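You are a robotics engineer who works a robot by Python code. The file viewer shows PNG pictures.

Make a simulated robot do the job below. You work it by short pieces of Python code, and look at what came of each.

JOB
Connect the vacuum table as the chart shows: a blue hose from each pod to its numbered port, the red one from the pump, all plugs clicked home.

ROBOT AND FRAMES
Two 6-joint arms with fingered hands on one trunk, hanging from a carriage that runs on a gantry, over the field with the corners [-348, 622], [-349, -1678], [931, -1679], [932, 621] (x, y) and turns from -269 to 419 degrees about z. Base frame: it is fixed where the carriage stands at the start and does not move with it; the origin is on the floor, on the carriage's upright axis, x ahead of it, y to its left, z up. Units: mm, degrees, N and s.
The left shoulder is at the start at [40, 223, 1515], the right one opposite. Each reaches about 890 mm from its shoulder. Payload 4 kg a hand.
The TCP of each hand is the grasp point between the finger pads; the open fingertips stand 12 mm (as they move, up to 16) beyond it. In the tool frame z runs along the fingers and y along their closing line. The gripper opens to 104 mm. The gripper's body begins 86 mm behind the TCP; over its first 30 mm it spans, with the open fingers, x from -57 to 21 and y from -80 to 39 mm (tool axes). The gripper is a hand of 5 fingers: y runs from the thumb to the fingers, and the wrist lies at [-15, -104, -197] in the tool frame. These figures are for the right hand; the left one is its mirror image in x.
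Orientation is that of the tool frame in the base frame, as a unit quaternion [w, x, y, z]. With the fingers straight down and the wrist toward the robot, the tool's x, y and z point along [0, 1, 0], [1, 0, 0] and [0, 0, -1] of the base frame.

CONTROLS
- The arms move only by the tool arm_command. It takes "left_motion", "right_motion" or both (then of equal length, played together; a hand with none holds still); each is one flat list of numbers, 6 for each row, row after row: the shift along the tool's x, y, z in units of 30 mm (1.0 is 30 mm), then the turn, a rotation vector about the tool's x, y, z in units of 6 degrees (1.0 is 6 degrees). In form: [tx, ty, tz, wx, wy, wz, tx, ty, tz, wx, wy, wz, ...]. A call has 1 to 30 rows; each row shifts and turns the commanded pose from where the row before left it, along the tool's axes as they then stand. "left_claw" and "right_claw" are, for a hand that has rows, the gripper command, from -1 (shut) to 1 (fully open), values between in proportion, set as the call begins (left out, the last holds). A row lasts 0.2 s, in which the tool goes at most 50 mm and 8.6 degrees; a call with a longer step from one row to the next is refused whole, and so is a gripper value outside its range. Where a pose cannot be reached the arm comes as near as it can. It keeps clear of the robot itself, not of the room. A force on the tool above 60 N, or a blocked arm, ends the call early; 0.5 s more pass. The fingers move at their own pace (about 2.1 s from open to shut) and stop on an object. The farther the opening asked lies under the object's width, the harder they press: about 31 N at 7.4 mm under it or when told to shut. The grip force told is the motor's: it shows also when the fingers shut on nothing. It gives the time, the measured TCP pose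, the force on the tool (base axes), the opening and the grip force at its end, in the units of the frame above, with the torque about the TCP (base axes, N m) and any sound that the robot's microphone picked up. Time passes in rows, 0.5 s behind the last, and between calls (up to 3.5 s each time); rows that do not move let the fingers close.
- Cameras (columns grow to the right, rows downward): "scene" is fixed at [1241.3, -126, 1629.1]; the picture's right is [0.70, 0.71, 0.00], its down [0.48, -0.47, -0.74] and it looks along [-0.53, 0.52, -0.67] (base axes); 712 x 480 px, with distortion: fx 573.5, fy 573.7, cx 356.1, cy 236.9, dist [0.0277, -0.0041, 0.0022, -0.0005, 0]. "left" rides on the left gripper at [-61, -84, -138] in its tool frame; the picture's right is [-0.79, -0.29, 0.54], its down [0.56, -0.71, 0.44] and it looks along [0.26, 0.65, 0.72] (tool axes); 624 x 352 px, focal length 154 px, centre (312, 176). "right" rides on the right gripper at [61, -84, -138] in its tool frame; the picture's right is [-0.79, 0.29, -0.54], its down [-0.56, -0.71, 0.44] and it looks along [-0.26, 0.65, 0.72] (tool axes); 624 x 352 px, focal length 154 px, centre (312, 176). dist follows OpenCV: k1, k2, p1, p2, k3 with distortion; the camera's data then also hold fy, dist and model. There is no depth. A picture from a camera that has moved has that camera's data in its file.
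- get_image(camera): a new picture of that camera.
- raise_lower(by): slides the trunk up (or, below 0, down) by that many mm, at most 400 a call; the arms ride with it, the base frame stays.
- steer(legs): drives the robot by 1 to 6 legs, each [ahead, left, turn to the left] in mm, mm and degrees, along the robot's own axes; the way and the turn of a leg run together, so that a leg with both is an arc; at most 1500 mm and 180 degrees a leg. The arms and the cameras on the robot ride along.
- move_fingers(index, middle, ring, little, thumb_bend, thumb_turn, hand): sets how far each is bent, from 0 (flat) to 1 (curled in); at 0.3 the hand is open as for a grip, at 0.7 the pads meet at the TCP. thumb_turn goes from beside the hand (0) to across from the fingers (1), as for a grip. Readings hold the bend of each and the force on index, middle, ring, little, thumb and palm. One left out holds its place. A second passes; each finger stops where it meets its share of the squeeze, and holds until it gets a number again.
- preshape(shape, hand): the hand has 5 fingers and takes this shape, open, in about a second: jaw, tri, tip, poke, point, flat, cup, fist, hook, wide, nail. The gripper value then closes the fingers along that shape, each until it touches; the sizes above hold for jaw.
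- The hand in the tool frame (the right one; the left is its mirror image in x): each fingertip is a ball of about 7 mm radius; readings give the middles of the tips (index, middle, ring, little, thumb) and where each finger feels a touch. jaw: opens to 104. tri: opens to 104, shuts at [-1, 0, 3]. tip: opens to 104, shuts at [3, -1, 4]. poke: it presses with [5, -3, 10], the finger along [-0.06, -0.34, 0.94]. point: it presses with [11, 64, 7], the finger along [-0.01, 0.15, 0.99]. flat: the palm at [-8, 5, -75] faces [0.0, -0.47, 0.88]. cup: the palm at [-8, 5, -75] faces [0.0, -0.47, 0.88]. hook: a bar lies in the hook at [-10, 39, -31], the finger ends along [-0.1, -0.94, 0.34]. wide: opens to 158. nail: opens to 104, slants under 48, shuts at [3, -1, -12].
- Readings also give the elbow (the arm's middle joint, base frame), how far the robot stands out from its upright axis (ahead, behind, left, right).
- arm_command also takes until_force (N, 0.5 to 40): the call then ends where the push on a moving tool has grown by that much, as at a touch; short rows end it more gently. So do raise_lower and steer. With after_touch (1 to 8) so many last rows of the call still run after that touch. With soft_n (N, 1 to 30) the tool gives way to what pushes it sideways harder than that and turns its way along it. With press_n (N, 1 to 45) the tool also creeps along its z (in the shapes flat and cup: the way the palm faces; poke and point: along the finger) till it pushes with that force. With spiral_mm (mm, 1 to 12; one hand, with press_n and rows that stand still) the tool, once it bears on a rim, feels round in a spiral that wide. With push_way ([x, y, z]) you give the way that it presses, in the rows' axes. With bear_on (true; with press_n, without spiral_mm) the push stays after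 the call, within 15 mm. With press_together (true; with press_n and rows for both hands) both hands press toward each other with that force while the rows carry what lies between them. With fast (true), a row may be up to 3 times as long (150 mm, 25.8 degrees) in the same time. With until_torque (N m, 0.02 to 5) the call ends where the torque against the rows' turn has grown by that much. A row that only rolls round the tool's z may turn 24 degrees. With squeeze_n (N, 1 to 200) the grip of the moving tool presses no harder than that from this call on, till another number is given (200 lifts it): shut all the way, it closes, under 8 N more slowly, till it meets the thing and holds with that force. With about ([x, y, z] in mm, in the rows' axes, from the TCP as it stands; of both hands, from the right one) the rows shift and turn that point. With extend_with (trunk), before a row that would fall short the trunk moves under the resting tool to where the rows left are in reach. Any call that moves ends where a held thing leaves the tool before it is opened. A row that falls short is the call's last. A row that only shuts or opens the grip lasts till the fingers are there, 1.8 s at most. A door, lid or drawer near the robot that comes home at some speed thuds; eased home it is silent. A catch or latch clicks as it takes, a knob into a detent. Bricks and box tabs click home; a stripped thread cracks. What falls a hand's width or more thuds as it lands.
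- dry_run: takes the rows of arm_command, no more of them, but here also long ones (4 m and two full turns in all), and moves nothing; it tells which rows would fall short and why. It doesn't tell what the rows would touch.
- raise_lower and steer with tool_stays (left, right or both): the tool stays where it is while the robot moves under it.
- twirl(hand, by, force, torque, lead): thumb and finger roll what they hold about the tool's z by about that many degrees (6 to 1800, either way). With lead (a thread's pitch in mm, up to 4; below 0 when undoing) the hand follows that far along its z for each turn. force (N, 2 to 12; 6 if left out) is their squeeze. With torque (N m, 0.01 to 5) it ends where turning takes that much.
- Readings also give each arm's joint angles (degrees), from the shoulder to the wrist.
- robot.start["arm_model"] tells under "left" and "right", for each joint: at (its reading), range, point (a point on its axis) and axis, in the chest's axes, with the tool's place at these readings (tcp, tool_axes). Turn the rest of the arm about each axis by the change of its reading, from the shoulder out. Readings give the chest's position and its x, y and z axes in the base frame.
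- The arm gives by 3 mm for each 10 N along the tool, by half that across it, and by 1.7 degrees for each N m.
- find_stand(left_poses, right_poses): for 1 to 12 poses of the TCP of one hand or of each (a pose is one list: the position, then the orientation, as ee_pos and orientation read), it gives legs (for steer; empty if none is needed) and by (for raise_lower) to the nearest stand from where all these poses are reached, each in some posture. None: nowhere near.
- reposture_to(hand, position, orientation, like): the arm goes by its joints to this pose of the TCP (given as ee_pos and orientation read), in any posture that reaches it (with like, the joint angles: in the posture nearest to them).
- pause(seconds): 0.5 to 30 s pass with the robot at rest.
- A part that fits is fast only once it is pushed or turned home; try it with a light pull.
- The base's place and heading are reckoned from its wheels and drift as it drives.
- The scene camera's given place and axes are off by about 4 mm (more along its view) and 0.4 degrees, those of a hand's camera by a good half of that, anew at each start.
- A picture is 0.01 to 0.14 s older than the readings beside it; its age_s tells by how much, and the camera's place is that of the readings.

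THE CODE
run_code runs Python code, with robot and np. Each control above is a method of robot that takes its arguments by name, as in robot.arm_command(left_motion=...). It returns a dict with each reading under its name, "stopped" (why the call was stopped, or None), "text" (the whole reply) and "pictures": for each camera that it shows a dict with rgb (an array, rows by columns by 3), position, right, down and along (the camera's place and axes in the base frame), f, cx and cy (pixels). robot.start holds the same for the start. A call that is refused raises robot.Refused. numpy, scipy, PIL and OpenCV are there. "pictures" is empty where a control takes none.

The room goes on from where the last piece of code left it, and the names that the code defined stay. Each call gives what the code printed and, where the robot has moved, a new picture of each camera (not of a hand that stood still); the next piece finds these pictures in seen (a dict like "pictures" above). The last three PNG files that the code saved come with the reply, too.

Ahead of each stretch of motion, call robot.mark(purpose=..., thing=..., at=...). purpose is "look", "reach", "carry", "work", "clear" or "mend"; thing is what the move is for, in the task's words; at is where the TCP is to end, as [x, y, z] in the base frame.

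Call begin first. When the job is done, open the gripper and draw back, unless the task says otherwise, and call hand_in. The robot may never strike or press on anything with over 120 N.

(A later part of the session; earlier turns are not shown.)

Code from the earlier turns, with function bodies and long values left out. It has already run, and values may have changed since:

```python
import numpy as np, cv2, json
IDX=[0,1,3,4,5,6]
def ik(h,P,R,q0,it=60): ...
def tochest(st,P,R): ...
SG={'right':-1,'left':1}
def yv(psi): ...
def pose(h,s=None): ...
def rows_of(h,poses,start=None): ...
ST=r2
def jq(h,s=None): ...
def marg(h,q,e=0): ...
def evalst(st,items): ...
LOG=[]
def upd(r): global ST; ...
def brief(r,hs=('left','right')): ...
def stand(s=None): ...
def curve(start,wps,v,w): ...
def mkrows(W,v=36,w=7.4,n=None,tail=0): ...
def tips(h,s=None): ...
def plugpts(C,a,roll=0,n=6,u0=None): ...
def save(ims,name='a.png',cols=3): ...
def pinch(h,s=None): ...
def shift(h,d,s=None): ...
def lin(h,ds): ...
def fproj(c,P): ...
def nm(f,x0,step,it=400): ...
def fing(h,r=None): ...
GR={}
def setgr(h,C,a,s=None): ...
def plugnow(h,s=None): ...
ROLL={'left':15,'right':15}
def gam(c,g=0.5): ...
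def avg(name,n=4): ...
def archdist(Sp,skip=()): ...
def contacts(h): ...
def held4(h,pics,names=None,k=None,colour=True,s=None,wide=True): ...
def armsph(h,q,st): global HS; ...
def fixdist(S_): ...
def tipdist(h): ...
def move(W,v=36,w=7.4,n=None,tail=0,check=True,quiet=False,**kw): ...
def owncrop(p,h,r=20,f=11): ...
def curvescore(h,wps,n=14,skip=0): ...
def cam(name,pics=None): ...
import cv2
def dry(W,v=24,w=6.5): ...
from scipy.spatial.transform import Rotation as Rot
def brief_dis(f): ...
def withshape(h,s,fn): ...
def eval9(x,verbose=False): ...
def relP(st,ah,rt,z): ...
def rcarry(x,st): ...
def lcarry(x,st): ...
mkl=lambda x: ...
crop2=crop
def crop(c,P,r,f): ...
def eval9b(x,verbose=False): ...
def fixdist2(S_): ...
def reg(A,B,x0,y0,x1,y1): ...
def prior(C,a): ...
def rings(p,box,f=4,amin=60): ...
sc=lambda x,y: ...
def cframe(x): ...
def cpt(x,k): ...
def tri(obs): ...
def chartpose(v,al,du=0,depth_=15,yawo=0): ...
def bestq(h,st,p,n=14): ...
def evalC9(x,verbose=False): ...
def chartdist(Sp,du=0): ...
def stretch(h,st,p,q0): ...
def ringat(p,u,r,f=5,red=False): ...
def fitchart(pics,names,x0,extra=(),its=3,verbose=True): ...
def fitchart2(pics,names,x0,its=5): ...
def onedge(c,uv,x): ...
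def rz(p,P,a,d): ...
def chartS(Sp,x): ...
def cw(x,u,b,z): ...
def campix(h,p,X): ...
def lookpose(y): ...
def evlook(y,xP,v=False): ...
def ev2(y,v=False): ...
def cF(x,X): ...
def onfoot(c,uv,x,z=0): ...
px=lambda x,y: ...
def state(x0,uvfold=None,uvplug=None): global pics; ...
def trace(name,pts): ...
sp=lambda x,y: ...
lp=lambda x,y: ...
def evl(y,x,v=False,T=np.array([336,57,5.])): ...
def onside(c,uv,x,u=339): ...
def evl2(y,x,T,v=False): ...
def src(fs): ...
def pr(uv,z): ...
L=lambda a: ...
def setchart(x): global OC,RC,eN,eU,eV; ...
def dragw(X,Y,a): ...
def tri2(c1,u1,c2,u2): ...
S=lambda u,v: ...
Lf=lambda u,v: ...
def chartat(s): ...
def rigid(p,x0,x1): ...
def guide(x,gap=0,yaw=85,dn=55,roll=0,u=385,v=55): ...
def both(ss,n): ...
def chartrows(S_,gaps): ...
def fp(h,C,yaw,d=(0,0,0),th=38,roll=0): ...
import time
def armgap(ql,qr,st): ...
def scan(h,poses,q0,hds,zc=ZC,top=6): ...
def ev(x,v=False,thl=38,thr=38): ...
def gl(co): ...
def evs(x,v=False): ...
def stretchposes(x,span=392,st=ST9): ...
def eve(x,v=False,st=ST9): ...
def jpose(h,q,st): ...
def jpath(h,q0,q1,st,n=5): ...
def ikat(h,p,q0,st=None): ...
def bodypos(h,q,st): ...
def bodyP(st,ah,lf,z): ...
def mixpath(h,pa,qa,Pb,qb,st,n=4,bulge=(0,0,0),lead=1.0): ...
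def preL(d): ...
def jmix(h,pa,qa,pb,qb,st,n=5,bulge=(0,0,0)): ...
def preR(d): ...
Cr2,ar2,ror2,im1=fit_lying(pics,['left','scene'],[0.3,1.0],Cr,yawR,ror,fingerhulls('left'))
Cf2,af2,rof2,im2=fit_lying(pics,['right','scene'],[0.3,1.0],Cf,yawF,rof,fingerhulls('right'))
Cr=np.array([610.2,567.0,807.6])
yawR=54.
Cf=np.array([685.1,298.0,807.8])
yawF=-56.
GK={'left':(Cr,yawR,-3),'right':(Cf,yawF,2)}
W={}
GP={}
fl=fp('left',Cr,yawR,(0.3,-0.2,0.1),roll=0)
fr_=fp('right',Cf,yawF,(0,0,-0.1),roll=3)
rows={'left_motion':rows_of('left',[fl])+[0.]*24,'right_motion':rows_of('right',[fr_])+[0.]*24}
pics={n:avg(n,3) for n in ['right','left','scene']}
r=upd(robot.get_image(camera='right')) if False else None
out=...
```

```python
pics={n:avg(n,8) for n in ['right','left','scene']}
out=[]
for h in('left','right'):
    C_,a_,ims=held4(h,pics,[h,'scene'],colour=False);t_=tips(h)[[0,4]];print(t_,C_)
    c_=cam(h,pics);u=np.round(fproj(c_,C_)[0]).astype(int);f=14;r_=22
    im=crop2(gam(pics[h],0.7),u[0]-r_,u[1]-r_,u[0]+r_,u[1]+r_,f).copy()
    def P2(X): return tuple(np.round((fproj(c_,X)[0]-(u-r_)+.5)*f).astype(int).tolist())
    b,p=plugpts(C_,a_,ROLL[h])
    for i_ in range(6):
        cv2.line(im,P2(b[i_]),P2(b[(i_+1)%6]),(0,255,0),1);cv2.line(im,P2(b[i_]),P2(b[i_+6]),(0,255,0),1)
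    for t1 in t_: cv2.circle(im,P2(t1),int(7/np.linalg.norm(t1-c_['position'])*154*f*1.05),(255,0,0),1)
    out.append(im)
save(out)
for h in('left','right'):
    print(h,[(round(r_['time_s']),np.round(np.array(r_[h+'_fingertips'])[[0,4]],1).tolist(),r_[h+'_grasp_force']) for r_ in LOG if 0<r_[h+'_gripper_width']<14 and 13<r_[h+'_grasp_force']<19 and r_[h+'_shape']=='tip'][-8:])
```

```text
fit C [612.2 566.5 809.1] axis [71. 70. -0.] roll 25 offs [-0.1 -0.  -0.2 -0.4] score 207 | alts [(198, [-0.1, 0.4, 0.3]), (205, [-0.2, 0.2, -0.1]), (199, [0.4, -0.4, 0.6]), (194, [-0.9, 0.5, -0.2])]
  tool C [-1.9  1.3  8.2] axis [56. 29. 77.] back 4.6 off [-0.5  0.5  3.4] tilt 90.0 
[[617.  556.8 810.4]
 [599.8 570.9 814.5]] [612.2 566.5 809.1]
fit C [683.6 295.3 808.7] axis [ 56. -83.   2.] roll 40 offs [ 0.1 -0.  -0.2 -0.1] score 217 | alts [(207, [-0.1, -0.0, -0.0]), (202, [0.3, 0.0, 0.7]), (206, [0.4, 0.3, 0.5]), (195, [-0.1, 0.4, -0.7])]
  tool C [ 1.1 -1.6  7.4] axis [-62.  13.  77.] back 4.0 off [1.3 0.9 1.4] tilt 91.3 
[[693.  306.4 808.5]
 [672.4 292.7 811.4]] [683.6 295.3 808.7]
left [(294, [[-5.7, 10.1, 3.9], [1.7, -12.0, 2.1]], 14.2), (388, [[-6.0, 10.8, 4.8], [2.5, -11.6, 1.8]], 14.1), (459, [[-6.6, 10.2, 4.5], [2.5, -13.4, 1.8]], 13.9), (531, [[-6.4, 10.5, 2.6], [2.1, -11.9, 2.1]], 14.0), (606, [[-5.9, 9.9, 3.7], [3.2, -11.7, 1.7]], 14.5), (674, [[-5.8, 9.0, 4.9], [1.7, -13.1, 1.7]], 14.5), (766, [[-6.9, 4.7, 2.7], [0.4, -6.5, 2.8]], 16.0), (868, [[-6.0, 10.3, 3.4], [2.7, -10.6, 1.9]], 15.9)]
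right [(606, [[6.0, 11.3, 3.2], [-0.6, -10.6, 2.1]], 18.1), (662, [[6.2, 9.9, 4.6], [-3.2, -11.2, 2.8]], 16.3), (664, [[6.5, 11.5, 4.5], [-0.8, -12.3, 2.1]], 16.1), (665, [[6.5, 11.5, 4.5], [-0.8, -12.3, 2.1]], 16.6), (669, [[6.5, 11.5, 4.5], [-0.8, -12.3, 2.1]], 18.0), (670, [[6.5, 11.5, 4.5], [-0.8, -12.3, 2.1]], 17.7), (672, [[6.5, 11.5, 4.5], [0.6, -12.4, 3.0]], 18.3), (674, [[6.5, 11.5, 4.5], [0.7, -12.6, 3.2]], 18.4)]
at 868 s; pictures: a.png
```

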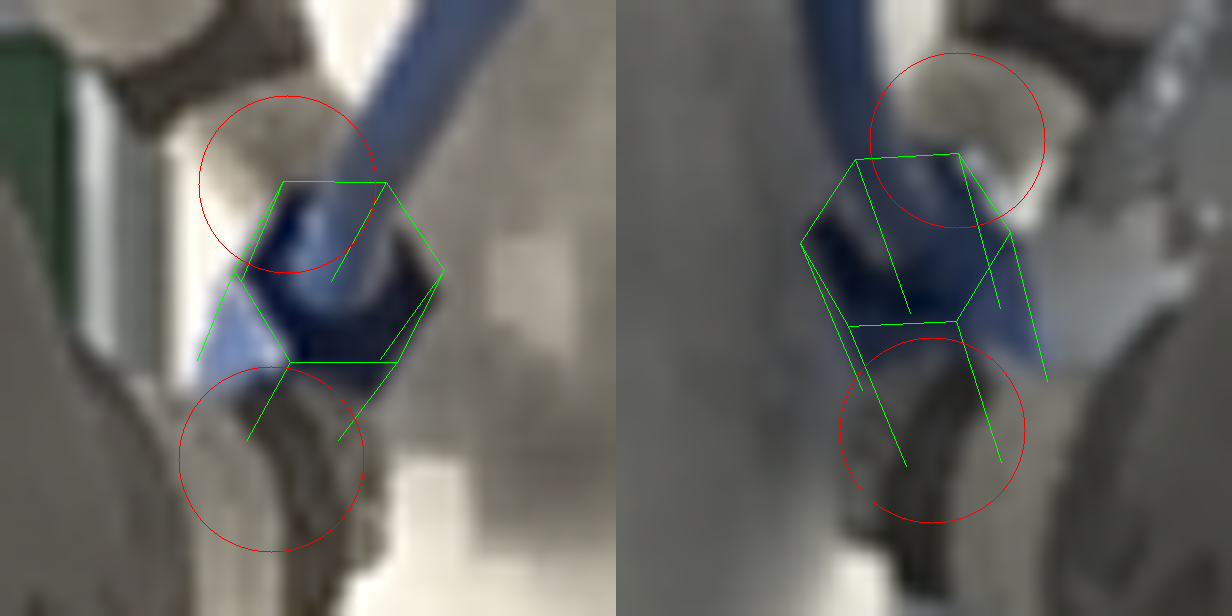

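```python
def hpose(h,C,a,roll):
    a=np.array(a,float)/np.linalg.norm(a);y=np.cross([0,0,1.],a)*(-SG[h]);y/=np.linalg.norm(y);up_=np.cross(a,y)*(-SG[h]);y=y*np.cos(np.radians(roll))-up_*np.sin(np.radians(roll))
    Ct,at=GR[h];yt=np.array([0,1.,0]);yt=yt-at*(yt@at);yt/=np.linalg.norm(yt)
    R=np.array([a,y,np.cross(a,y)]).T@np.array([at,yt,np.cross(at,yt)]);return np.array(C,float)-R@Ct,R
stP=stand()
def strp(x,span):
    ah,rt,z,dg,rl,rr,fl,fr_=x;M=np.array([stP[0],stP[1],z])+yv(stP[2])*ah+yv(stP[2]-90)*rt;g=stP[2]-90+dg;c=yv(g)
    return hpose('left',M-c*span/2,yv(g+180-fl),rl),hpose('right',M+c*span/2,yv(g+fr_),rr)
QE=[50,-17,25,-100,-50,60]
def eve(x,v=False):
    ms=[];gs=[];chs=[];fx=[];ac=[]
    for sp in(335,400):
        a,b=strp(x,sp);ml,ql=evalst(stP,[('left',[a],QE)]);mr,qr=evalst(stP,[('right',[b],QE)])
        g,ch=armgap(ql[0],qr[0],stP);SR=armsph('right',qr[0],stP);SL=armsph('left',ql[0],stP)
        ms+=[ml,mr];gs.append(g);chs.append(ch);fx.append(min(fixdist(SR),fixdist(SL)));ac.append(archdist(SR))
        if v: print(np.round(x),sp,'m %.1f %.1f gap %.0f chart %.0f fix %.0f arch %.0f'%(ml,mr,g,ch,fx[-1],ac[-1]),np.round(a[0]),np.round(b[0]),np.round(ql[0]),np.round(qr[0]))
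    return -min(min(ms),4)+0.2*max(0,22-min(gs))+0.1*max(0,50-min(chs))+0.1*max(0,25-min(fx))+0.1*max(0,40-min(ac))+0.01*abs(x[4]-x[5])+0.003*(abs(x[4])+abs(x[5]))+0.003*abs(x[2]-880)+0.003*(x[6]**2+x[7]**2)
sol=[]
for x0 in [(800,40,990,0,-29,-26,12,12),(770,40,940,3,-35,-23,18,15),(800,0,1030,10,-22,-22,15,15)]:
    o=nm(eve,x0,[20,20,30,6,10,10,5,5],450);eve(o.x,True);sol.append(o);print(round(o.fun,2))
```

```text
[807.  59. 979.  -3. -52. -40.  22.  18.] 335 m 4.3 9.3 gap 22 chart 69 fix 103 arch 70 [529. 655. 983.] [773. 437. 984.] [  54.  -18.   22. -113.  -45.   86.] [ 46. -12.  44. -93. -38.  54.]
[807.  59. 979.  -3. -52. -40.  22.  18.] 400 m 6.7 8.6 gap 86 chart 50 fix 102 arch 40 [505. 677. 983.] [797. 415. 984.] [  51.  -16.   29. -110.  -41.   82.] [ 44.  -9.  47. -89. -36.  51.]
-0.79
[800.  53. 925.   7. -56. -29.  27.  11.] 335 m 4.0 6.7 gap 22 chart 65 fix 42 arch 60 [503. 630. 929.] [782. 460. 931.] [  49.  -18.   21. -121.  -54.   98.] [ 55. -10.  22. -94. -36.  56.]
[800.  53. 925.   7. -56. -29.  27.  11.] 400 m 5.4 7.1 gap 85 chart 50 fix 40 arch 40 [475. 647. 929.] [810. 443. 931.] [  43.  -16.   32. -119.  -49.   93.] [ 54.  -7.  23. -92. -33.  54.]
-0.69
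[ 837.    5. 1097.   -5.  -43.  -56.   16.   22.] 335 m 4.0 7.6 gap 22 chart 73 fix 162 arch 120 [ 509.  715. 1101.] [ 747.  490. 1101.] [ 72. -16.  14. -92. -48.  63.] [  53.  -15.   42. -104.  -38.   69.]
[ 837.    5. 1097.   -5.  -43.  -56.   16.   22.] 400 m 6.1 8.5 gap 82 chart 56 fix 157 arch 106 [ 485.  737. 1101.] [ 770.  468. 1101.] [ 69. -14.  20. -89. -45.  58.] [  51.  -12.   47. -100.  -36.   66.]
-0.66
at 868 s; pictures: none, as the robot has not moved
```

```python
def strq(x,u):
    ah,rt,z,dg,rl,rr=x;sp=np.interp(u,[0,1],[335,402]);return strp((ah,rt,z,dg,rl,rr,np.interp(u,[0,1],[36,12]),np.interp(u,[0,1],[22,10])),sp)
def liftway(x):
    a,b=strq(x,0);W={}
    for h,p in(('left',a),('right',b)):
        p1=shift(h,[0,0,16]);q1=ikat(h,p1,jq(h))[0];qe=ikat(h,p,QE)[0];W[h]=[p1]+jmix(h,p1,q1,p,qe,stP,5,x_b[h])
    return W
x_b={'left':(0,0,0),'right':(0,0,0)}
def checkboth(W,n=14,v=True,q0=None,st=None):
    st=st or stand();cv={h:curve(pose(h),W[h],36,7.4)[0] for h in W};q={h:jq(h) for h in W};R_=[]
    for t in np.linspace(0,1,n+1)[1:]:
        m={};S_={};P={}
        for h in W:
            p=cv[h](t);q[h],e=ik(h,*tochest(st,*p),q[h]);m[h]=marg(h,q[h],e);S_[h]=armsph(h,q[h],st);P[h]=p[0]+p[1]@GR[h][0]
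        g=(np.linalg.norm(S_['left'][:,None,:3]-S_['right'][None,:,:3],axis=2)-S_['left'][:,None,3]-S_['right'][None,:,3]).min()
        R_.append([m['left'],m['right'],g,np.linalg.norm(P['left']-P['right']),chartdist(S_['left']),min(map(archdist,S_.values())),min(map(fixdist,S_.values()))])
    R_=np.array(R_)
    if v:
        for nme,col in zip(['mL','mR','gap','span','chart','arch','fix'],R_.T): print(nme.ljust(5),np.round(col,1 if nme[0]=='m' else 0).tolist())
    return R_
for x in [(800,55,975,0,-35,-30),(790,55,945,3,-35,-28)]:
    W=liftway(x)
    for u in(0.5,1):
        a,b=strq(x,u);W['left'].append(a);W['right'].append(b)
    print(x);checkboth(W,16)
```

```text
(800, 55, 975, 0, -35, -30)
mL    [-50.0, -50.0, -50.0, -50.0, -50.0, -50.0, -50.0, -50.0, -50.0, -50.0, -50.0, -50.0, -50.0, -50.0, -50.0, -50.0]
mR    [3.4, 3.2, 4.4, 5.0, 5.5, 6.0, 6.6, 7.2, 7.8, 8.3, 8.8, 9.1, 8.3, 9.3, 10.4, 11.2]
gap   [326.0, 311.0, 312.0, 312.0, 313.0, 313.0, 315.0, 314.0, 325.0, 326.0, 325.0, 345.0, 333.0, 353.0, 333.0, 331.0]
span  [284.0, 295.0, 303.0, 314.0, 323.0, 331.0, 336.0, 341.0, 342.0, 341.0, 338.0, 335.0, 339.0, 360.0, 381.0, 402.0]
chart [722.0, 725.0, 725.0, 725.0, 725.0, 725.0, 725.0, 720.0, 723.0, 723.0, 671.0, 720.0, 658.0, 701.0, 574.0, 529.0]
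arch  [130.0, 121.0, 107.0, 97.0, 88.0, 81.0, 74.0, 69.0, 67.0, 69.0, 72.0, 74.0, 71.0, 62.0, 52.0, 43.0]
fix   [4.0, 17.0, 28.0, 39.0, 51.0, 62.0, 74.0, 79.0, 86.0, 95.0, 101.0, 112.0, 116.0, 111.0, 106.0, 102.0]
(790, 55, 945, 3, -35, -28)
mL    [-50.0, -50.0, -50.0, -50.0, -50.0, -50.0, -50.0, -50.0, -50.0, -50.0, -50.0, -50.0, -50.0, -50.0, -50.0, -50.0]
mR    [3.4, 3.3, 4.6, 5.1, 5.7, 6.2, 6.8, 7.4, 8.1, 8.7, 9.3, 8.5, 7.1, 8.1, 9.2, 10.3]
gap   [311.0, 312.0, 313.0, 313.0, 314.0, 315.0, 316.0, 317.0, 318.0, 319.0, 320.0, 321.0, 323.0, 323.0, 324.0, 323.0]
span  [283.0, 290.0, 298.0, 309.0, 319.0, 328.0, 334.0, 340.0, 342.0, 341.0, 338.0, 334.0, 337.0, 359.0, 381.0, 402.0]
chart [725.0, 725.0, 725.0, 725.0, 725.0, 725.0, 725.0, 725.0, 725.0, 725.0, 725.0, 725.0, 725.0, 725.0, 725.0, 725.0]
arch  [130.0, 120.0, 106.0, 96.0, 87.0, 80.0, 73.0, 69.0, 67.0, 70.0, 73.0, 72.0, 70.0, 61.0, 51.0, 42.0]
fix   [4.0, 15.0, 24.0, 34.0, 44.0, 53.0, 62.0, 72.0, 75.0, 81.0, 86.0, 92.0, 94.0, 87.0, 81.0, 76.0]
at 868 s; pictures: none, as the robot has not moved
```

```python
print(jq('left'),jpose('left',jq('left'),stand())[0]-pose('left')[0],stand(),ST['chest axes'])
for d in([0,0,0],[0,0,5],[0,0,16],[-4,-2,16],[-8,-4,16]):
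    print(d,[np.round(x_,1) for x_ in ikat('left',shift('left',d),jq('left'))],[np.round(x_,1) for x_ in ikat('left',shift('left',d),[52,-16,32,42,-28,-110])])
a,b=strq((800,55,975,0,-35,-30),0);print(ikat('left',a,QE),ikat('left',a,[50,-17,30,-80,-40,40]))
print(robot.dry_run(left_motion=lin('left',[(-2,-1,8)]*2))['text'][:60])
```

```text
[  61.7  -15.3   13.4   54.6  -22.3 -125.6] [-1.1  0.2 -1.2] (100.4, -40.2, 50.994798061730116, 1218.6) [[0.6294, 0.7771, 0.0], [-0.7771, 0.6294, 0.0], [0.0, 0.0, 1.0]]
[0, 0, 0] [array([  61.5,  -15.5,   13.9,   53.7,  -22.3, -124.7]), np.float64(0.0)] [array([  58.1,  -16. ,   20. ,   47.2,  -23.9, -118.7]), np.float64(0.0)]
[0, 0, 5] [array([  65. ,  -15. ,    8.3,   59.7,  -21.3, -130.1]), np.float64(0.0)] [array([  55.4,  -16.5,   25.6,   41.4,  -25.9, -113.4]), np.float64(0.0)]
[0, 0, 16] [array([  69.2,  -14.6,    2.1,   66.1,  -20.6, -135.8]), np.float64(0.0)] [array([  52.9,  -17.2,   31.7,   35.7,  -28.7, -108. ]), np.float64(0.0)]
[-4, -2, 16] [array([  72.4,  -13.8,    2. ,   75.5,  -20.4, -145. ]), np.float64(61.6)] [array([  50.6,  -17.4,   35.8,   33.4,  -30.4, -106.2]), np.float64(0.0)]
[-8, -4, 16] [array([ 170. ,  -17.7,    2. ,   82.2,  -88.4, -172. ]), np.float64(1193.4)] [array([  48.7,  -17.6,   39.2,   31.8,  -31.8, -104.9]), np.float64(0.0)]
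(array([ 46.2, -20.4,  43.5, -84.2, -34. ,  38.1]), np.float64(0.03007472242256795)) (array([ 46.2, -20.4,  43.5, -84.2, -34. ,  38.1]), np.float64(0.005974579295867276))
every row is in reach
left fingertips at the last pose, as n
at 868 s; pictures: scene
```

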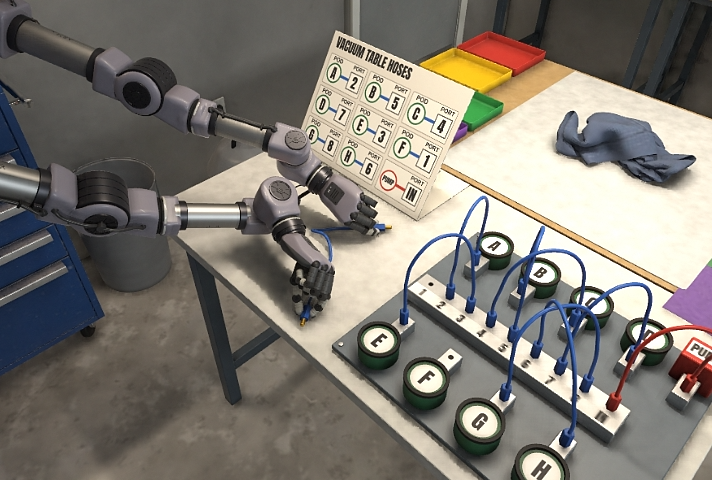

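```python
_jq=jq
QALT=ikat('left',pose('left'),[52,-16,32,42,-28,-110])[0]
def jq(h,s=None):
    q=_jq(h,s);return QALT.copy() if h=='left' and s is None and q[2]<16 and abs(q[0]-61.7)<0.5 else q
for x in [(800,55,975,0,-35,-30),(810,50,975,2,-45,-35)]:
    W=liftway(x);W1={h:list(W[h]) for h in W}
    for u in(0.5,1):
        a,b=strq(x,u);W['left'].append(a);W['right'].append(b)
    print(x);checkboth(W,16);print(robot.dry_run(**mkrows(W,24,6.5))['text'][:260])
```

```text
(800, 55, 975, 0, -35, -30)
mL    [4.2, 3.8, 3.6, 3.3, 3.0, 2.7, 2.4, 2.1, 2.0, 1.8, 1.7, 1.9, 2.0, 2.4, 2.8, -50.0]
mR    [3.4, 3.2, 4.4, 5.0, 5.5, 6.0, 6.6, 7.2, 7.8, 8.3, 8.8, 9.1, 8.3, 9.3, 10.4, 11.2]
gap   [13.0, 17.0, 22.0, 24.0, 25.0, 26.0, 24.0, 23.0, 21.0, 18.0, 20.0, 23.0, 27.0, 25.0, 25.0, 21.0]
span  [284.0, 296.0, 306.0, 317.0, 326.0, 335.0, 342.0, 346.0, 349.0, 347.0, 342.0, 336.0, 339.0, 361.0, 382.0, 402.0]
chart [70.0, 66.0, 63.0, 62.0, 61.0, 61.0, 58.0, 58.0, 58.0, 62.0, 69.0, 75.0, 72.0, 64.0, 58.0, 64.0]
arch  [130.0, 121.0, 107.0, 97.0, 88.0, 81.0, 74.0, 69.0, 67.0, 69.0, 72.0, 74.0, 71.0, 62.0, 52.0, 43.0]
fix   [4.0, 17.0, 28.0, 39.0, 51.0, 62.0, 74.0, 79.0, 86.0, 95.0, 101.0, 112.0, 116.0, 111.0, 106.0, 102.0]
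left hand would fall short: row 18 (row 18: joint 3 at its end (1 is at the shoulder); short by 5.0 mm and 3.0 degrees; another posture of the arm reaches the last pose; with extend_with the robot looks for a place from which the rows are in reach)
left finger
(810, 50, 975, 2, -45, -35)
mL    [4.1, 3.9, 4.2, 4.0, 3.9, 3.7, 3.6, 3.4, 3.5, 3.6, 3.6, 3.8, 4.1, 3.9, 4.0, -50.0]
mR    [3.3, 3.3, 4.7, 5.5, 6.2, 6.9, 7.6, 8.4, 9.0, 9.6, 9.6, 8.2, 6.7, 7.6, 8.9, 9.5]
gap   [12.0, 19.0, 28.0, 32.0, 35.0, 38.0, 40.0, 39.0, 42.0, 43.0, 48.0, 54.0, 60.0, 51.0, 38.0, 31.0]
span  [285.0, 300.0, 315.0, 328.0, 341.0, 352.0, 360.0, 364.0, 365.0, 363.0, 355.0, 340.0, 336.0, 357.0, 380.0, 402.0]
chart [70.0, 64.0, 58.0, 55.0, 53.0, 49.0, 46.0, 45.0, 46.0, 49.0, 58.0, 68.0, 70.0, 62.0, 56.0, 67.0]
arch  [130.0, 120.0, 104.0, 92.0, 82.0, 75.0, 67.0, 63.0, 63.0, 67.0, 69.0, 71.0, 67.0, 61.0, 54.0, 43.0]
fix   [5.0, 18.0, 27.0, 38.0, 49.0, 60.0, 71.0, 74.0, 82.0, 88.0, 95.0, 108.0, 112.0, 112.0, 106.0, 101.0]
left hand would fall short: row 19 (row 19: joint 3 at its end (1 is at the shoulder); short by 4.0 mm and 3.0 degrees; another posture of the arm reaches the last pose; with extend_with the robot looks for a place from which the rows are in reach)
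left finger
at 868 s; pictures: scene
```

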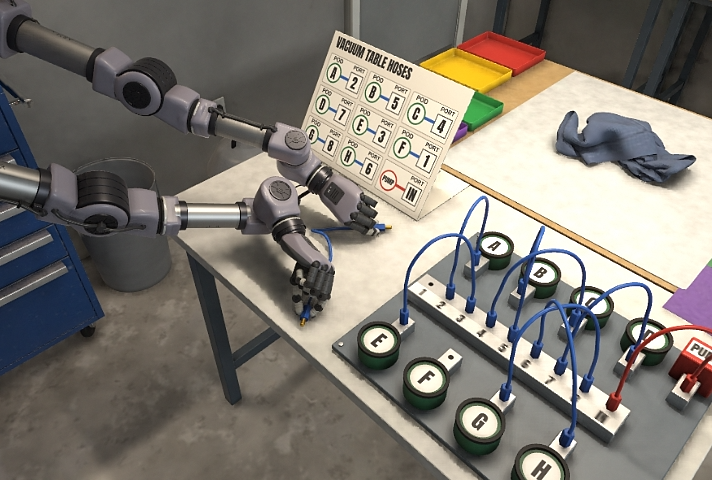

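```python
def strq(x,u):
    ah,rt,z,dg,rl,rr=x[:6];sp=np.interp(u,[0,1],[340,402]);return strp((ah,rt,z,dg,rl,rr,np.interp(u,[0,1],[38,x[6]]),np.interp(u,[0,1],[22,10])),sp)
def fullway(x):
    global x_b
    c_=yv(stP[2]-90);x_b={'left':c_*x[7],'right':-c_*x[8]}
    W=liftway(x)
    for u in(0.5,1):
        a,b=strq(x,u);W['left'].append(a);W['right'].append(b)
    return W
def f(x):
    W=fullway(x);R_=checkboth(W,12,False);qe=ikat('left',W['left'][-1],QE)[0]
    return -min(R_[:,:2].min(),3)+0.2*max(0,22-R_[2:,2].min())+0.1*max(0,R_[:8,3].max()-345)+0.1*max(0,50-R_[:,4].min())+0.1*max(0,40-R_[:,5].min())+0.2*max(0,30-qe[2])+0.01*abs(x[4]-x[5])+0.003*(abs(x[4])+abs(x[5]))+0.004*x[6]**2
t0=time.time();o=nm(f,[790,45,970,0,-42,-35,17,0,10],[15,15,20,4,6,6,3,8,8],260);xS=o.x;print(np.round(xS),round(o.fun,2),time.time()-t0)
W=fullway(xS);checkboth(W,16);print(robot.dry_run(**mkrows(W,24,6.5))['text'][:200]);print([np.round(W[h][-1][0]) for h in W],ikat('left',W['left'][-1],QE))
```

```text
[ 793.   21. 1015.   -4.  -41.  -39.   13.   -3.   11.] -1.96 34.63231134414673
mL    [4.4, 4.5, 4.7, 4.7, 4.7, 4.7, 4.6, 4.6, 4.6, 4.4, 4.0, 4.1, 4.9, 5.0, 5.1, 5.3]
mR    [3.3, 2.7, 3.2, 3.2, 3.2, 3.2, 3.3, 3.4, 3.6, 3.9, 4.2, 4.6, 5.0, 6.0, 6.6, 7.2]
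gap   [14.0, 20.0, 22.0, 22.0, 22.0, 23.0, 23.0, 24.0, 25.0, 27.0, 31.0, 31.0, 33.0, 30.0, 26.0, 22.0]
span  [284.0, 300.0, 308.0, 317.0, 324.0, 331.0, 336.0, 341.0, 344.0, 345.0, 345.0, 344.0, 348.0, 364.0, 384.0, 402.0]
chart [69.0, 62.0, 57.0, 54.0, 53.0, 53.0, 55.0, 56.0, 58.0, 65.0, 73.0, 75.0, 70.0, 63.0, 58.0, 52.0]
arch  [130.0, 124.0, 116.0, 110.0, 106.0, 103.0, 100.0, 98.0, 99.0, 101.0, 104.0, 109.0, 112.0, 103.0, 90.0, 79.0]
fix   [6.0, 21.0, 33.0, 46.0, 59.0, 73.0, 88.0, 102.0, 118.0, 123.0, 125.0, 128.0, 129.0, 131.0, 135.0, 140.0]
every row is in reach
left fingertips at the last pose, as now bent (base frame): [[478.0, 700.0, 1019.0], [473.0, 649.0, 1053.0], [460.0, 643.0, 1063.0], [446.0, 638.0, 1073.0], [462.0, 686.0, 1012.0
[array([ 468.,  692., 1020.]), array([ 758.,  428., 1021.])] (array([ 56.3, -17.2,  30. , -93.7, -51.7,  58.9]), np.float64(0.010608189534235247))
at 868 s; pictures: scene
```

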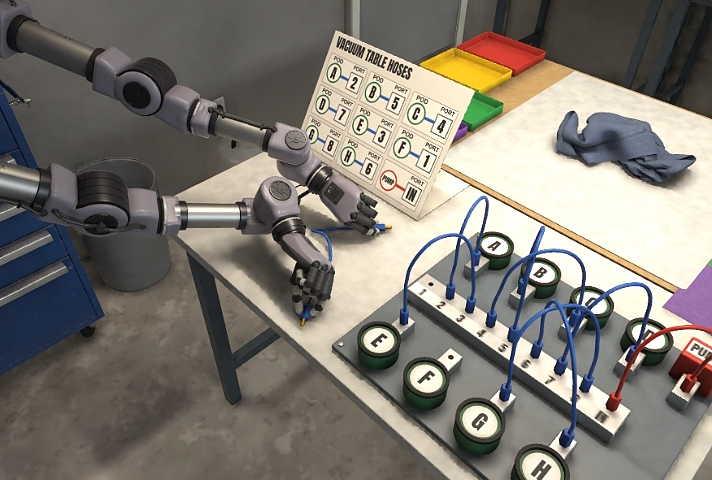

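```python
W=fullway(xS);WF={h:list(W[h]) for h in W}
robot.mark(purpose='carry',thing='last blue hose: lift it by both plugs',at=[float(x) for x in W['left'][5][0]])
r=move({h:[W[h][0]] for h in W},n=3,tail=2,left_claw=-1,right_claw=-1,squeeze_n=22)
jq=_jq
for h in('left','right'): fing(h);print('dist %.1f'%tipdist(h))
pics={n:avg(n,5) for n in ['right','left','scene']}
out=[]
for h in('left','right'):
    C_,a_,ims=held4(h,pics,[h,'scene'],colour=False);out+=ims
save(out,cols=2)
```

```text
t 868.8 stopped: None | base [105.7, -39.7, 51.3] chest [100.4, -40.1, 1218.6]
  left pos [609.1, 563.0, 831.1] F [0.0, -0.3, 0.0] M [-0.03, -0.01, -0.02] w 8.0 grip 22.2 ff [21.5, 0.1, 0.0, 0.1, 21.3, 0.1] q [  68.4  -14.7    3.4   64.6  -20.8 -134.4]
  right pos [682.3, 301.0, 830.4] F [0.5, 0.4, 0.6] M [0.03, 0.02, 0.0] w 10.1 grip 9.9 ff [9.4, 0.0, 0.0, 0.0, 9.3, 0.0] q [ 42.6 -17.7  31.9 -79.9 -79.   40.6]
   > left_touch: [[-4.8, 7.0, 3.8], -, -, -, [0.5, -7.0, 2.4]]
   > right_touch: [[5.6, 7.2, 4.1], -, -, -, [-0.2, -7.4, 3.1]]
   > left joints allow a turn about the tool's z of: [10.0, 0.0]
   > right joints allow a turn about the tool's z of: [10.0, -90.0]
left tips [-6.  10.3  3.4] [  2.7 -10.6   1.9] bend [0.68, 1.0, 1.0, 1.0, 0.67, 1.0] ff [21.5, 0.1, 0.0, 0.1, 21.3, 0.1] w 8.0 grip 22.2 ['left_touch: [[-4.8, 7.0, 3.8], -, -, -, [0.5, -7.0, 2.4]]']
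dist 22.7
right tips [ 5.9 11.7  3.8] [ -0.4 -12.4   2.8] bend [0.67, 1.0, 1.0, 1.0, 0.67, 1.0] ff [9.4, 0.0, 0.0, 0.0, 9.3, 0.0] w 10.1 grip 9.9 ['right_touch: [[5.6, 7.2, 4.1], -, -, -, [-0.2, -7.4, 3.1]]']
dist 24.9
fit C [613.3 566.9 825.2] axis [72. 69.  3.] roll 49 offs [ 0.1  0.  -0.2 -0.4] score 199 | alts [(186, [-0.6, 0.9, 0.7]), (180, [-1.3, 1.3, 0.6]), (189, [-0.0, 0.1, -0.1]), (171, [-2.3, 2.3, 1.3])]
  tool C [-1.4  0.8  8. ] axis [58. 31. 76.] back 4.5 off [-0.1  0.   3.1] tilt 91.6 
fit C [684.1 296.5 825.2] axis [ 61. -79.   6.] roll 36 offs [-0.  -0.  -0.2 -0.4] score 230 | alts [(207, [-0.5, 0.1, -0.2]), (210, [0.0, -0.1, 0.1]), (204, [-1.8, -0.5, -0.5]), (199, [-0.4, -0.1, -1.8])]
  tool C [ 1.  -0.9  6.9] axis [-64.  20.  74.] back 3.7 off [0.9 0.8 1.2] tilt 93.6
at 869 s; pictures: scene, right, left, a.png
```

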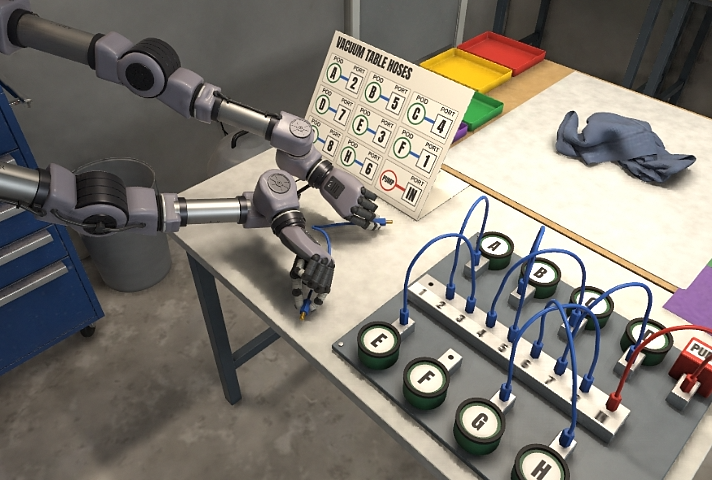

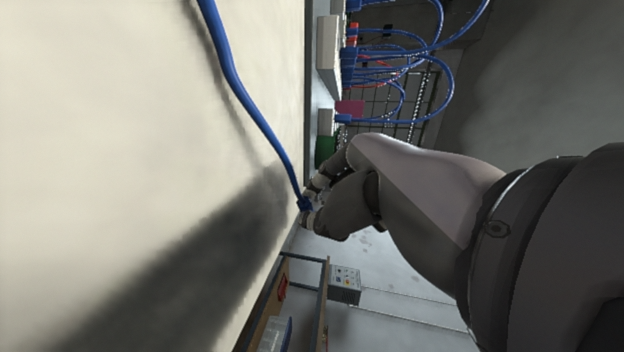

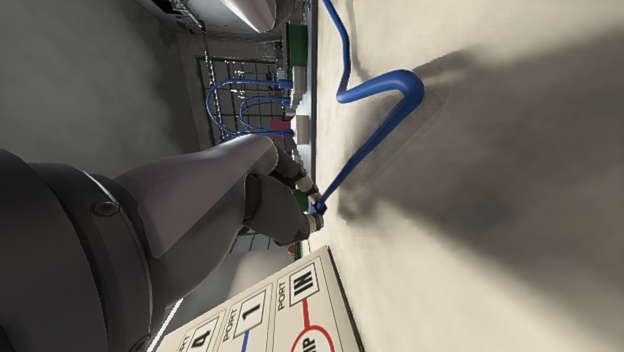

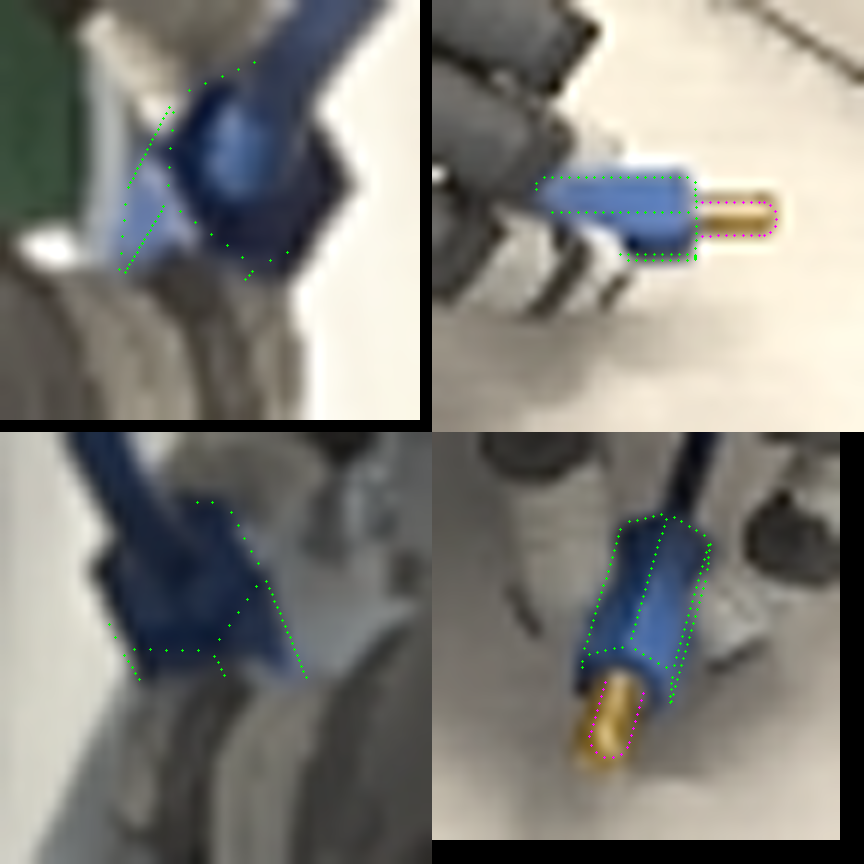

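```python
W={h:WF[h][1:6] for h in WF}
print(robot.dry_run(**mkrows(W,24,6.5))['text'])
for k_ in(1,2,3):
    print(k_,robot.dry_run(left_motion=mkrows({'left':WF['left'][1:1+k_]},12,4)['left_motion'])['text'].split('\n')[0][:250])
print(ST['left_joint angles'],IDX)
for k_ in(1,2,3):
    qe=ikat('left',WF['left'][k_],[52,-16,32,42,-28,-110])[0];print(np.round(qe),[np.round(p[0]).tolist() for p in jpath('left',jq('left'),qe,stand(),6)])
```

```text
left hand would fall short: row 1, 2, 3, 4, 5, 6, 7, 8, 9, 10, 11, 12, 13 (row 1: joint 3 at its end (1 is at the shoulder); short by 6.0 mm and 1.0 degrees; another posture of the arm reaches the last pose; with extend_with the robot looks for a place from which the rows are in reach)
left fingertips at the last pose, as now bent (base frame): [[499.0, 675.0, 1020.0], [473.0, 627.0, 1058.0], [459.0, 630.0, 1069.0], [445.0, 631.0, 1078.0], [478.0, 669.0, 1012.0]]
right fingertips at the last pose, as now bent (base frame): [[741.0, 460.0, 1023.0], [690.0, 438.0, 1058.0], [689.0, 424.0, 1071.0], [690.0, 409.0, 1080.0], [733.0, 439.0, 1013.0]]
1 left hand would fall short: row 2, 3, 4, 5, 6 (row 2: joint 3 at its end (1 is at the shoulder); short by 9.0 mm and 2.0 degrees; another posture of the arm reaches the last pose; with extend_with the robot looks for a place from which the rows are i
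2 left hand would fall short: row 2, 3, 4, 5, 6, 7, 8, 9, 10 (row 2: joint 3 at its end (1 is at the shoulder); short by 12.0 mm and 2.0 degrees; another posture of the arm reaches the last pose; with extend_with the robot looks for a place from which 
3 left hand would fall short: row 2, 3, 4, 5, 6, 7, 8, 9, 10, 11, 12, 13, 14, 15 (row 2: joint 3 at its end (1 is at the shoulder); short by 10.0 mm and 2.0 degrees; another posture of the arm reaches the last pose; with extend_with the robot looks for
[68.4, -14.7, 0.0, 3.4, 64.6, -20.8, -134.4] [0, 1, 3, 4, 5, 6]
[ 50. -18.  43.  13. -33. -80.] [[612.0, 567.0, 833.0], [613.0, 571.0, 838.0], [610.0, 576.0, 843.0], [603.0, 582.0, 850.0], [593.0, 590.0, 859.0], [578.0, 598.0, 869.0]]
[ 49. -18.  48.  -4. -34. -57.] [[611.0, 571.0, 836.0], [609.0, 580.0, 844.0], [602.0, 591.0, 855.0], [590.0, 604.0, 869.0], [573.0, 617.0, 886.0], [550.0, 630.0, 907.0]]
[ 48. -18.  52. -21. -33. -34.] [[608.0, 576.0, 837.0], [603.0, 590.0, 848.0], [592.0, 607.0, 863.0], [576.0, 624.0, 885.0], [553.0, 640.0, 912.0], [525.0, 654.0, 945.0]]
at 869 s; pictures: scene
```

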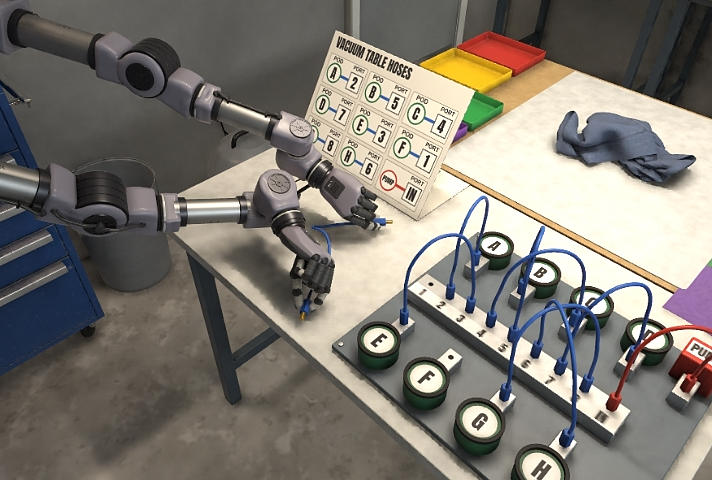

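```python
r=move({'right':[WF['right'][1]]},v=16,w=5,right_claw=-1,squeeze_n=22);print('dist %.1f'%tipdist('right'))
p=WF['left'][1];qe=ikat('left',p,[52,-16,32,42,-28,-110])[0];like=[float(x) for x in np.insert(qe,2,0.)]
r=upd(robot.reposture_to(hand='left',position=[float(x) for x in p[0]],orientation=[float(x) for x in Rot.from_matrix(p[1]).as_quat()[[3,0,1,2]]],like=like));brief(r)
print('dist',tipdist('left'),tipdist('right'))
W={h:WF[h][2:6] for h in WF};checkboth(W,8);print(dry(W))
```

```text
t 870.3 stopped: None | base [105.7, -39.7, 51.3] chest [100.3, -40.1, 1218.6]
  right pos [696.6, 339.7, 868.0] F [-0.5, 0.1, 0.6] M [-0.03, -0.01, 0.0] w 10.1 grip 10.2 ff [9.3, 0.0, 0.0, 0.1, 9.3, 0.0] q [ 43.  -18.5  37.6 -81.  -71.9  38.7]
   > left_touch: [[-5.6, 7.0, 4.1], -, -, -, [-0.2, -7.2, 2.4]]
   > right_touch: [[4.8, 6.7, 4.5], -, -, -, [-0.3, -6.9, 2.6]]
   > right joints allow a turn about the tool's z of: [20.0, -90.0]
dist 24.9
t 872.3 stopped: None | base [105.7, -39.7, 51.3] chest [101.6, -41.0, 1220.9]
  left pos [578.0, 596.9, 868.8] F [-0.5, -0.4, -0.1] M [0.02, 0.0, 0.01] w 7.9 grip 22.0 ff [21.7, 0.0, 0.0, 0.0, 21.6, 0.1] q [ 49.5 -17.6  43.1  13.1 -33.2 -79.8]
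  right pos [696.5, 339.5, 867.8] F [-0.4, -0.4, -0.7] M [-0.01, 0.0, -0.01] w 10.1 grip 9.8 ff [9.7, 0.0, 0.0, 0.0, 9.7, 0.0] q [ 43.  -18.4  37.4 -81.1 -71.9  38.9]
   > left_touch: [[-5.2, 6.5, 4.3], -, -, -, [-1.4, -6.5, 2.9]]
   > right_touch: [[5.7, 7.9, 3.2], -, -, -, [0.6, -6.1, 3.5]]
dist 23.191593304471404 23.717714898362363
mL    [4.9, 4.9, 4.9, 4.8, 4.8, 4.7, 4.4, 4.2]
mR    [3.2, 3.2, 3.2, 3.4, 3.7, 4.1, 4.5, 5.0]
gap   [17.0, 20.0, 22.0, 23.0, 26.0, 30.0, 34.0, 42.0]
span  [302.0, 313.0, 321.0, 328.0, 333.0, 337.0, 339.0, 340.0]
chart [55.0, 53.0, 53.0, 55.0, 56.0, 61.0, 68.0, 76.0]
arch  [107.0, 103.0, 100.0, 99.0, 100.0, 103.0, 107.0, 111.0]
fix   [55.0, 72.0, 89.0, 107.0, 124.0, 126.0, 128.0, 129.0]
every row is in reach
at 872 s; pictures: scene, right, left
```

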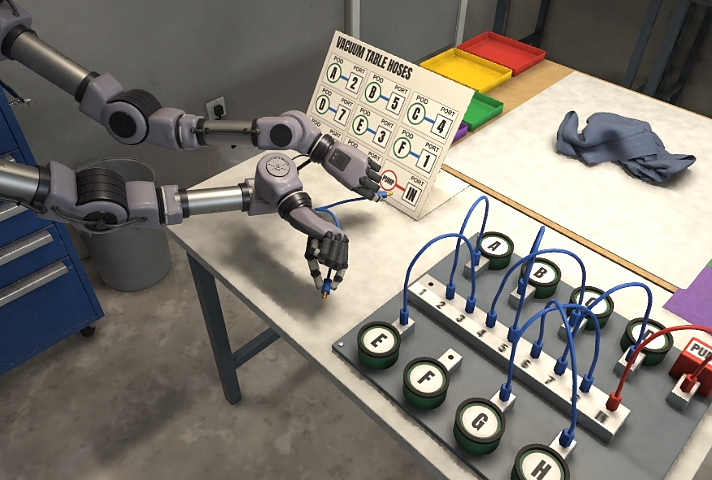

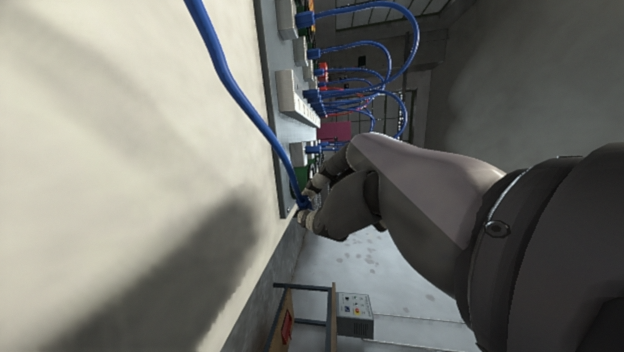

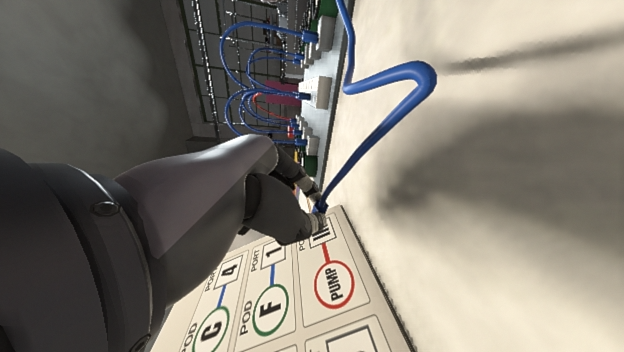

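```python
for r_ in LOG[-14:]: print(r_['time_s'],r_['right_shape'],r_['right_gripper_width'],r_['right_grasp_force'],r_['right_bend'],r_['right_finger forces'],[l for l in r_['text'].split('\n') if 'squeez' in l or 'slip' in l or 'drive' in l])
print([(round(r_['time_s']),r_['right_grasp_force'],r_['right_gripper_width']) for r_ in LOG if 3<r_['right_grasp_force']<13.5 and r_['right_shape']=='tip'])
print([(round(r_['time_s']),r_['left_grasp_force'],r_['left_gripper_width']) for r_ in LOG if 3<r_['left_grasp_force']<13.3 and r_['left_shape']=='tip'])
pics={n:avg(n,5) for n in ['right','left','scene']}
C_,a_,ims=held4('right',pics,['right','scene'],colour=False);save(ims+[owncrop(pics,'right',r=30,f=8)])
```

```text
839.6 tip 93.8 0.0 [0.32, 0.93, 0.95, 0.96, 0.34, 0.98] [0.0, 0.0, 0.0, 0.0, 0.1, 0.0] []
843.3 tip 8.8 0.1 [0.68, 0.93, 0.95, 0.96, 0.64, 1.0] [0.0, 0.0, 0.0, 0.0, 0.0, 0.0] []
846.6 tip 3.1 0.1 [0.69, 0.93, 0.95, 0.96, 0.69, 1.0] [0.0, 0.0, 0.1, 0.1, 0.7, 0.0] []
849.8 tip 3.8 0.0 [0.69, 0.93, 0.95, 0.96, 0.69, 1.0] [0.1, 0.1, 0.0, 0.0, 0.6, 0.0] []
851.5 tip 3.9 0.0 [0.69, 0.93, 0.95, 0.96, 0.69, 1.0] [0.0, 0.0, 0.0, 0.1, 0.0, 0.0] []
857.3 tip 29.9 0.0 [0.59, 0.93, 0.95, 0.96, 0.59, 1.0] [0.0, 0.0, 0.1, 0.0, 0.0, 0.0] []
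859.6 tip 29.9 0.0 [0.59, 0.93, 0.95, 0.96, 0.59, 1.0] [0.0, 0.0, 0.0, 0.0, 0.1, 0.0] []
861.5 tip 29.9 0.1 [0.59, 0.93, 0.95, 0.96, 0.59, 1.0] [0.0, 0.1, 0.0, 0.0, 0.0, 0.0] []
864.4 tip 28.8 0.1 [0.6, 0.93, 0.95, 0.96, 0.59, 1.0] [0.1, 0.0, 0.0, 0.1, 0.0, 0.1] []
866.0 tip 28.8 0.1 [0.6, 0.93, 0.95, 0.96, 0.59, 1.0] [0.0, 0.1, 0.0, 0.0, 0.0, 0.0] []
867.5 tip 11.3 7.0 [0.67, 0.96, 0.98, 0.98, 0.66, 1.0] [7.2, 0.0, 0.0, 0.0, 6.1, 0.1] []
868.8 tip 10.1 9.9 [0.67, 1.0, 1.0, 1.0, 0.67, 1.0] [9.4, 0.0, 0.0, 0.0, 9.3, 0.0] []
870.3 tip 10.1 10.2 [0.67, 1.0, 1.0, 1.0, 0.67, 1.0] [9.3, 0.0, 0.0, 0.1, 9.3, 0.0] []
872.3 tip 10.1 9.8 [0.66, 1.0, 1.0, 1.0, 0.67, 1.0] [9.7, 0.0, 0.0, 0.0, 9.7, 0.0] []
[(58, 8.1, 12.9), (128, 6.2, 9.2), (129, 4.4, 0.3), (156, 6.3, 9.6), (157, 5.1, 9.5), (159, 5.8, 11.3), (163, 11.9, 0.0), (868, 7.0, 11.3), (869, 9.9, 10.1), (870, 10.2, 10.1), (872, 9.8, 10.1)]
[(192, 9.2, 9.8)]
fit C [699.8 336.9 862.1] axis [ 65. -76.   4.] roll 27 offs [-0.  -0.1 -0.5 -0.5] score 275 | alts [(226, [-0.9, -0.7, -1.4]), (241, [-0.1, 0.4, 0.1]), (221, [-0.7, -0.4, -1.0]), (229, [-0.5, 0.4, -2.2])]
  tool C [1.6 0.2 6.9] axis [-67.  15.  73.] back 3.5 off [0.9 0.8 1. ] tilt 92.1
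at 872 s; pictures: a.png
```

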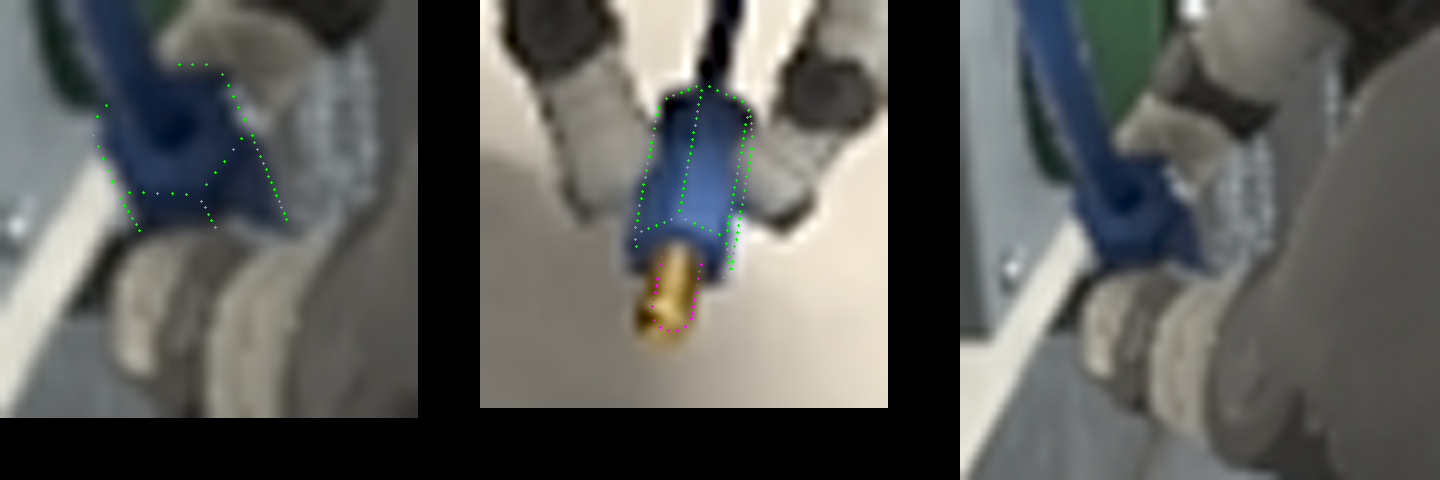

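```python
r=upd(robot.arm_command(right_motion=[0.]*12,right_claw=-1,squeeze_n=46));brief(r,['right']);print('dist %.1f'%tipdist('right'),ST['left_grasp_force'])
pics={n:avg(n,5) for n in ['right','scene']}
C_,a_,ims=held4('right',pics,['right','scene'],colour=False);save(ims)
```

```text
t 873.0 stopped: None | base [105.7, -39.7, 51.3] chest [101.6, -41.0, 1220.9]
  right pos [696.5, 339.5, 867.7] F [-0.2, 0.2, -0.2] M [-0.06, -0.02, 0.01] w 10.5 grip 13.7 ff [13.1, 0.0, 0.0, 0.1, 13.2, 0.0] q [ 43.  -18.4  37.4 -81.1 -71.9  38.9]
   > left_touch: [[-5.3, 7.4, 4.5], -, -, -, [-1.0, -7.4, 3.1]]
   > right_touch: [[5.1, 8.4, 4.2], -, -, -, [1.4, -5.1, 3.8]]
   > right joints allow a turn about the tool's z of: [20.0, -90.0]
dist 22.1 21.9
fit C [699.4 336.9 862. ] axis [ 66. -75.   0.] roll 28 offs [ 0.  -0.1 -0.6 -0.6] score 259 | alts [(228, [-0.7, -0.6, -0.5]), (229, [0.1, -0.1, -0.5]), (220, [-0.7, -0.1, 0.2]), (219, [-0.6, -0.1, -0.7])]
  tool C [ 1.7 -0.1  6.7] axis [-64.  16.  75.] back 3.4 off [0.6 0.5 0.8] tilt 90.2
at 873 s; pictures: scene, a.png
```

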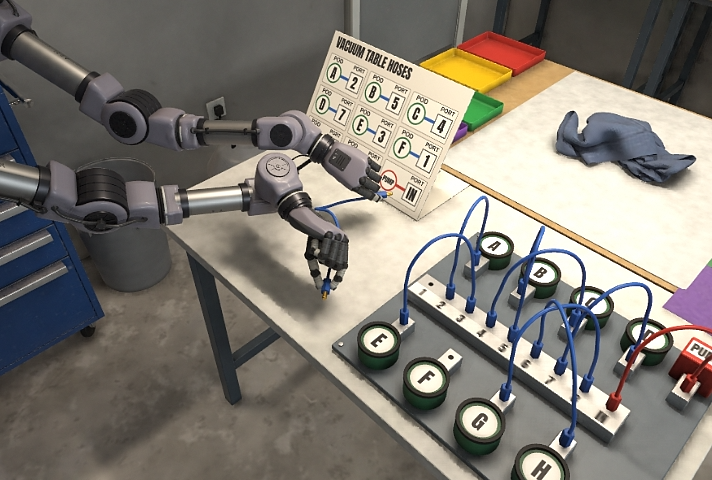

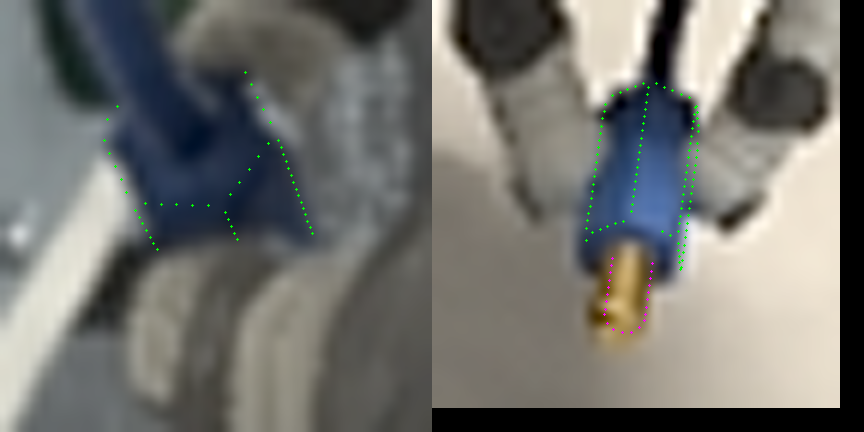

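```python
W={h:WF[h][2:6] for h in WF}
r=move(W,v=20,w=5.5)
print('dist',tipdist('left'),tipdist('right'),np.linalg.norm(plugnow('left')[0]-plugnow('right')[0]))
pics={n:avg(n,3) for n in ['right','left','scene']}
save([crop2(pics['scene'],280,40,520,230,4),owncrop(pics,'left',r=30,f=8),owncrop(pics,'right',r=30,f=8)])
```

```text
t 876.1 stopped: None | base [105.7, -39.7, 51.3] chest [101.6, -40.9, 1220.9]
  left pos [488.0, 670.9, 1020.9] F [0.1, -0.3, 0.1] M [-0.01, 0.03, 0.0] w 8.3 grip 21.7 ff [22.3, 0.1, 0.1, 0.1, 22.0, 0.0] q [ 42.8 -17.5  57.4 -64.7 -26.9  20.8]
  right pos [735.9, 447.1, 1022.0] F [-0.5, -0.1, -0.3] M [-0.01, -0.01, -0.02] w 10.7 grip 13.9 ff [13.4, 0.0, 0.1, 0.0, 13.2, 0.1] q [ 43.2 -16.9  54.6 -83.2 -37.8  36.1]
   > left_touch: [[-4.7, 6.6, 3.4], -, -, -, [-1.5, -6.9, 3.4]]
   > right_touch: [[4.5, 7.9, 4.5], -, -, -, [0.9, -6.6, 3.1]]
   > left joints allow a turn about the tool's z of: [0.0, 0.0]
   > right joints allow a turn about the tool's z of: [50.0, -110.0]
dist 22.627637967759696 22.926185901715137 340.04551019223203
at 876 s; pictures: scene, right, left
```

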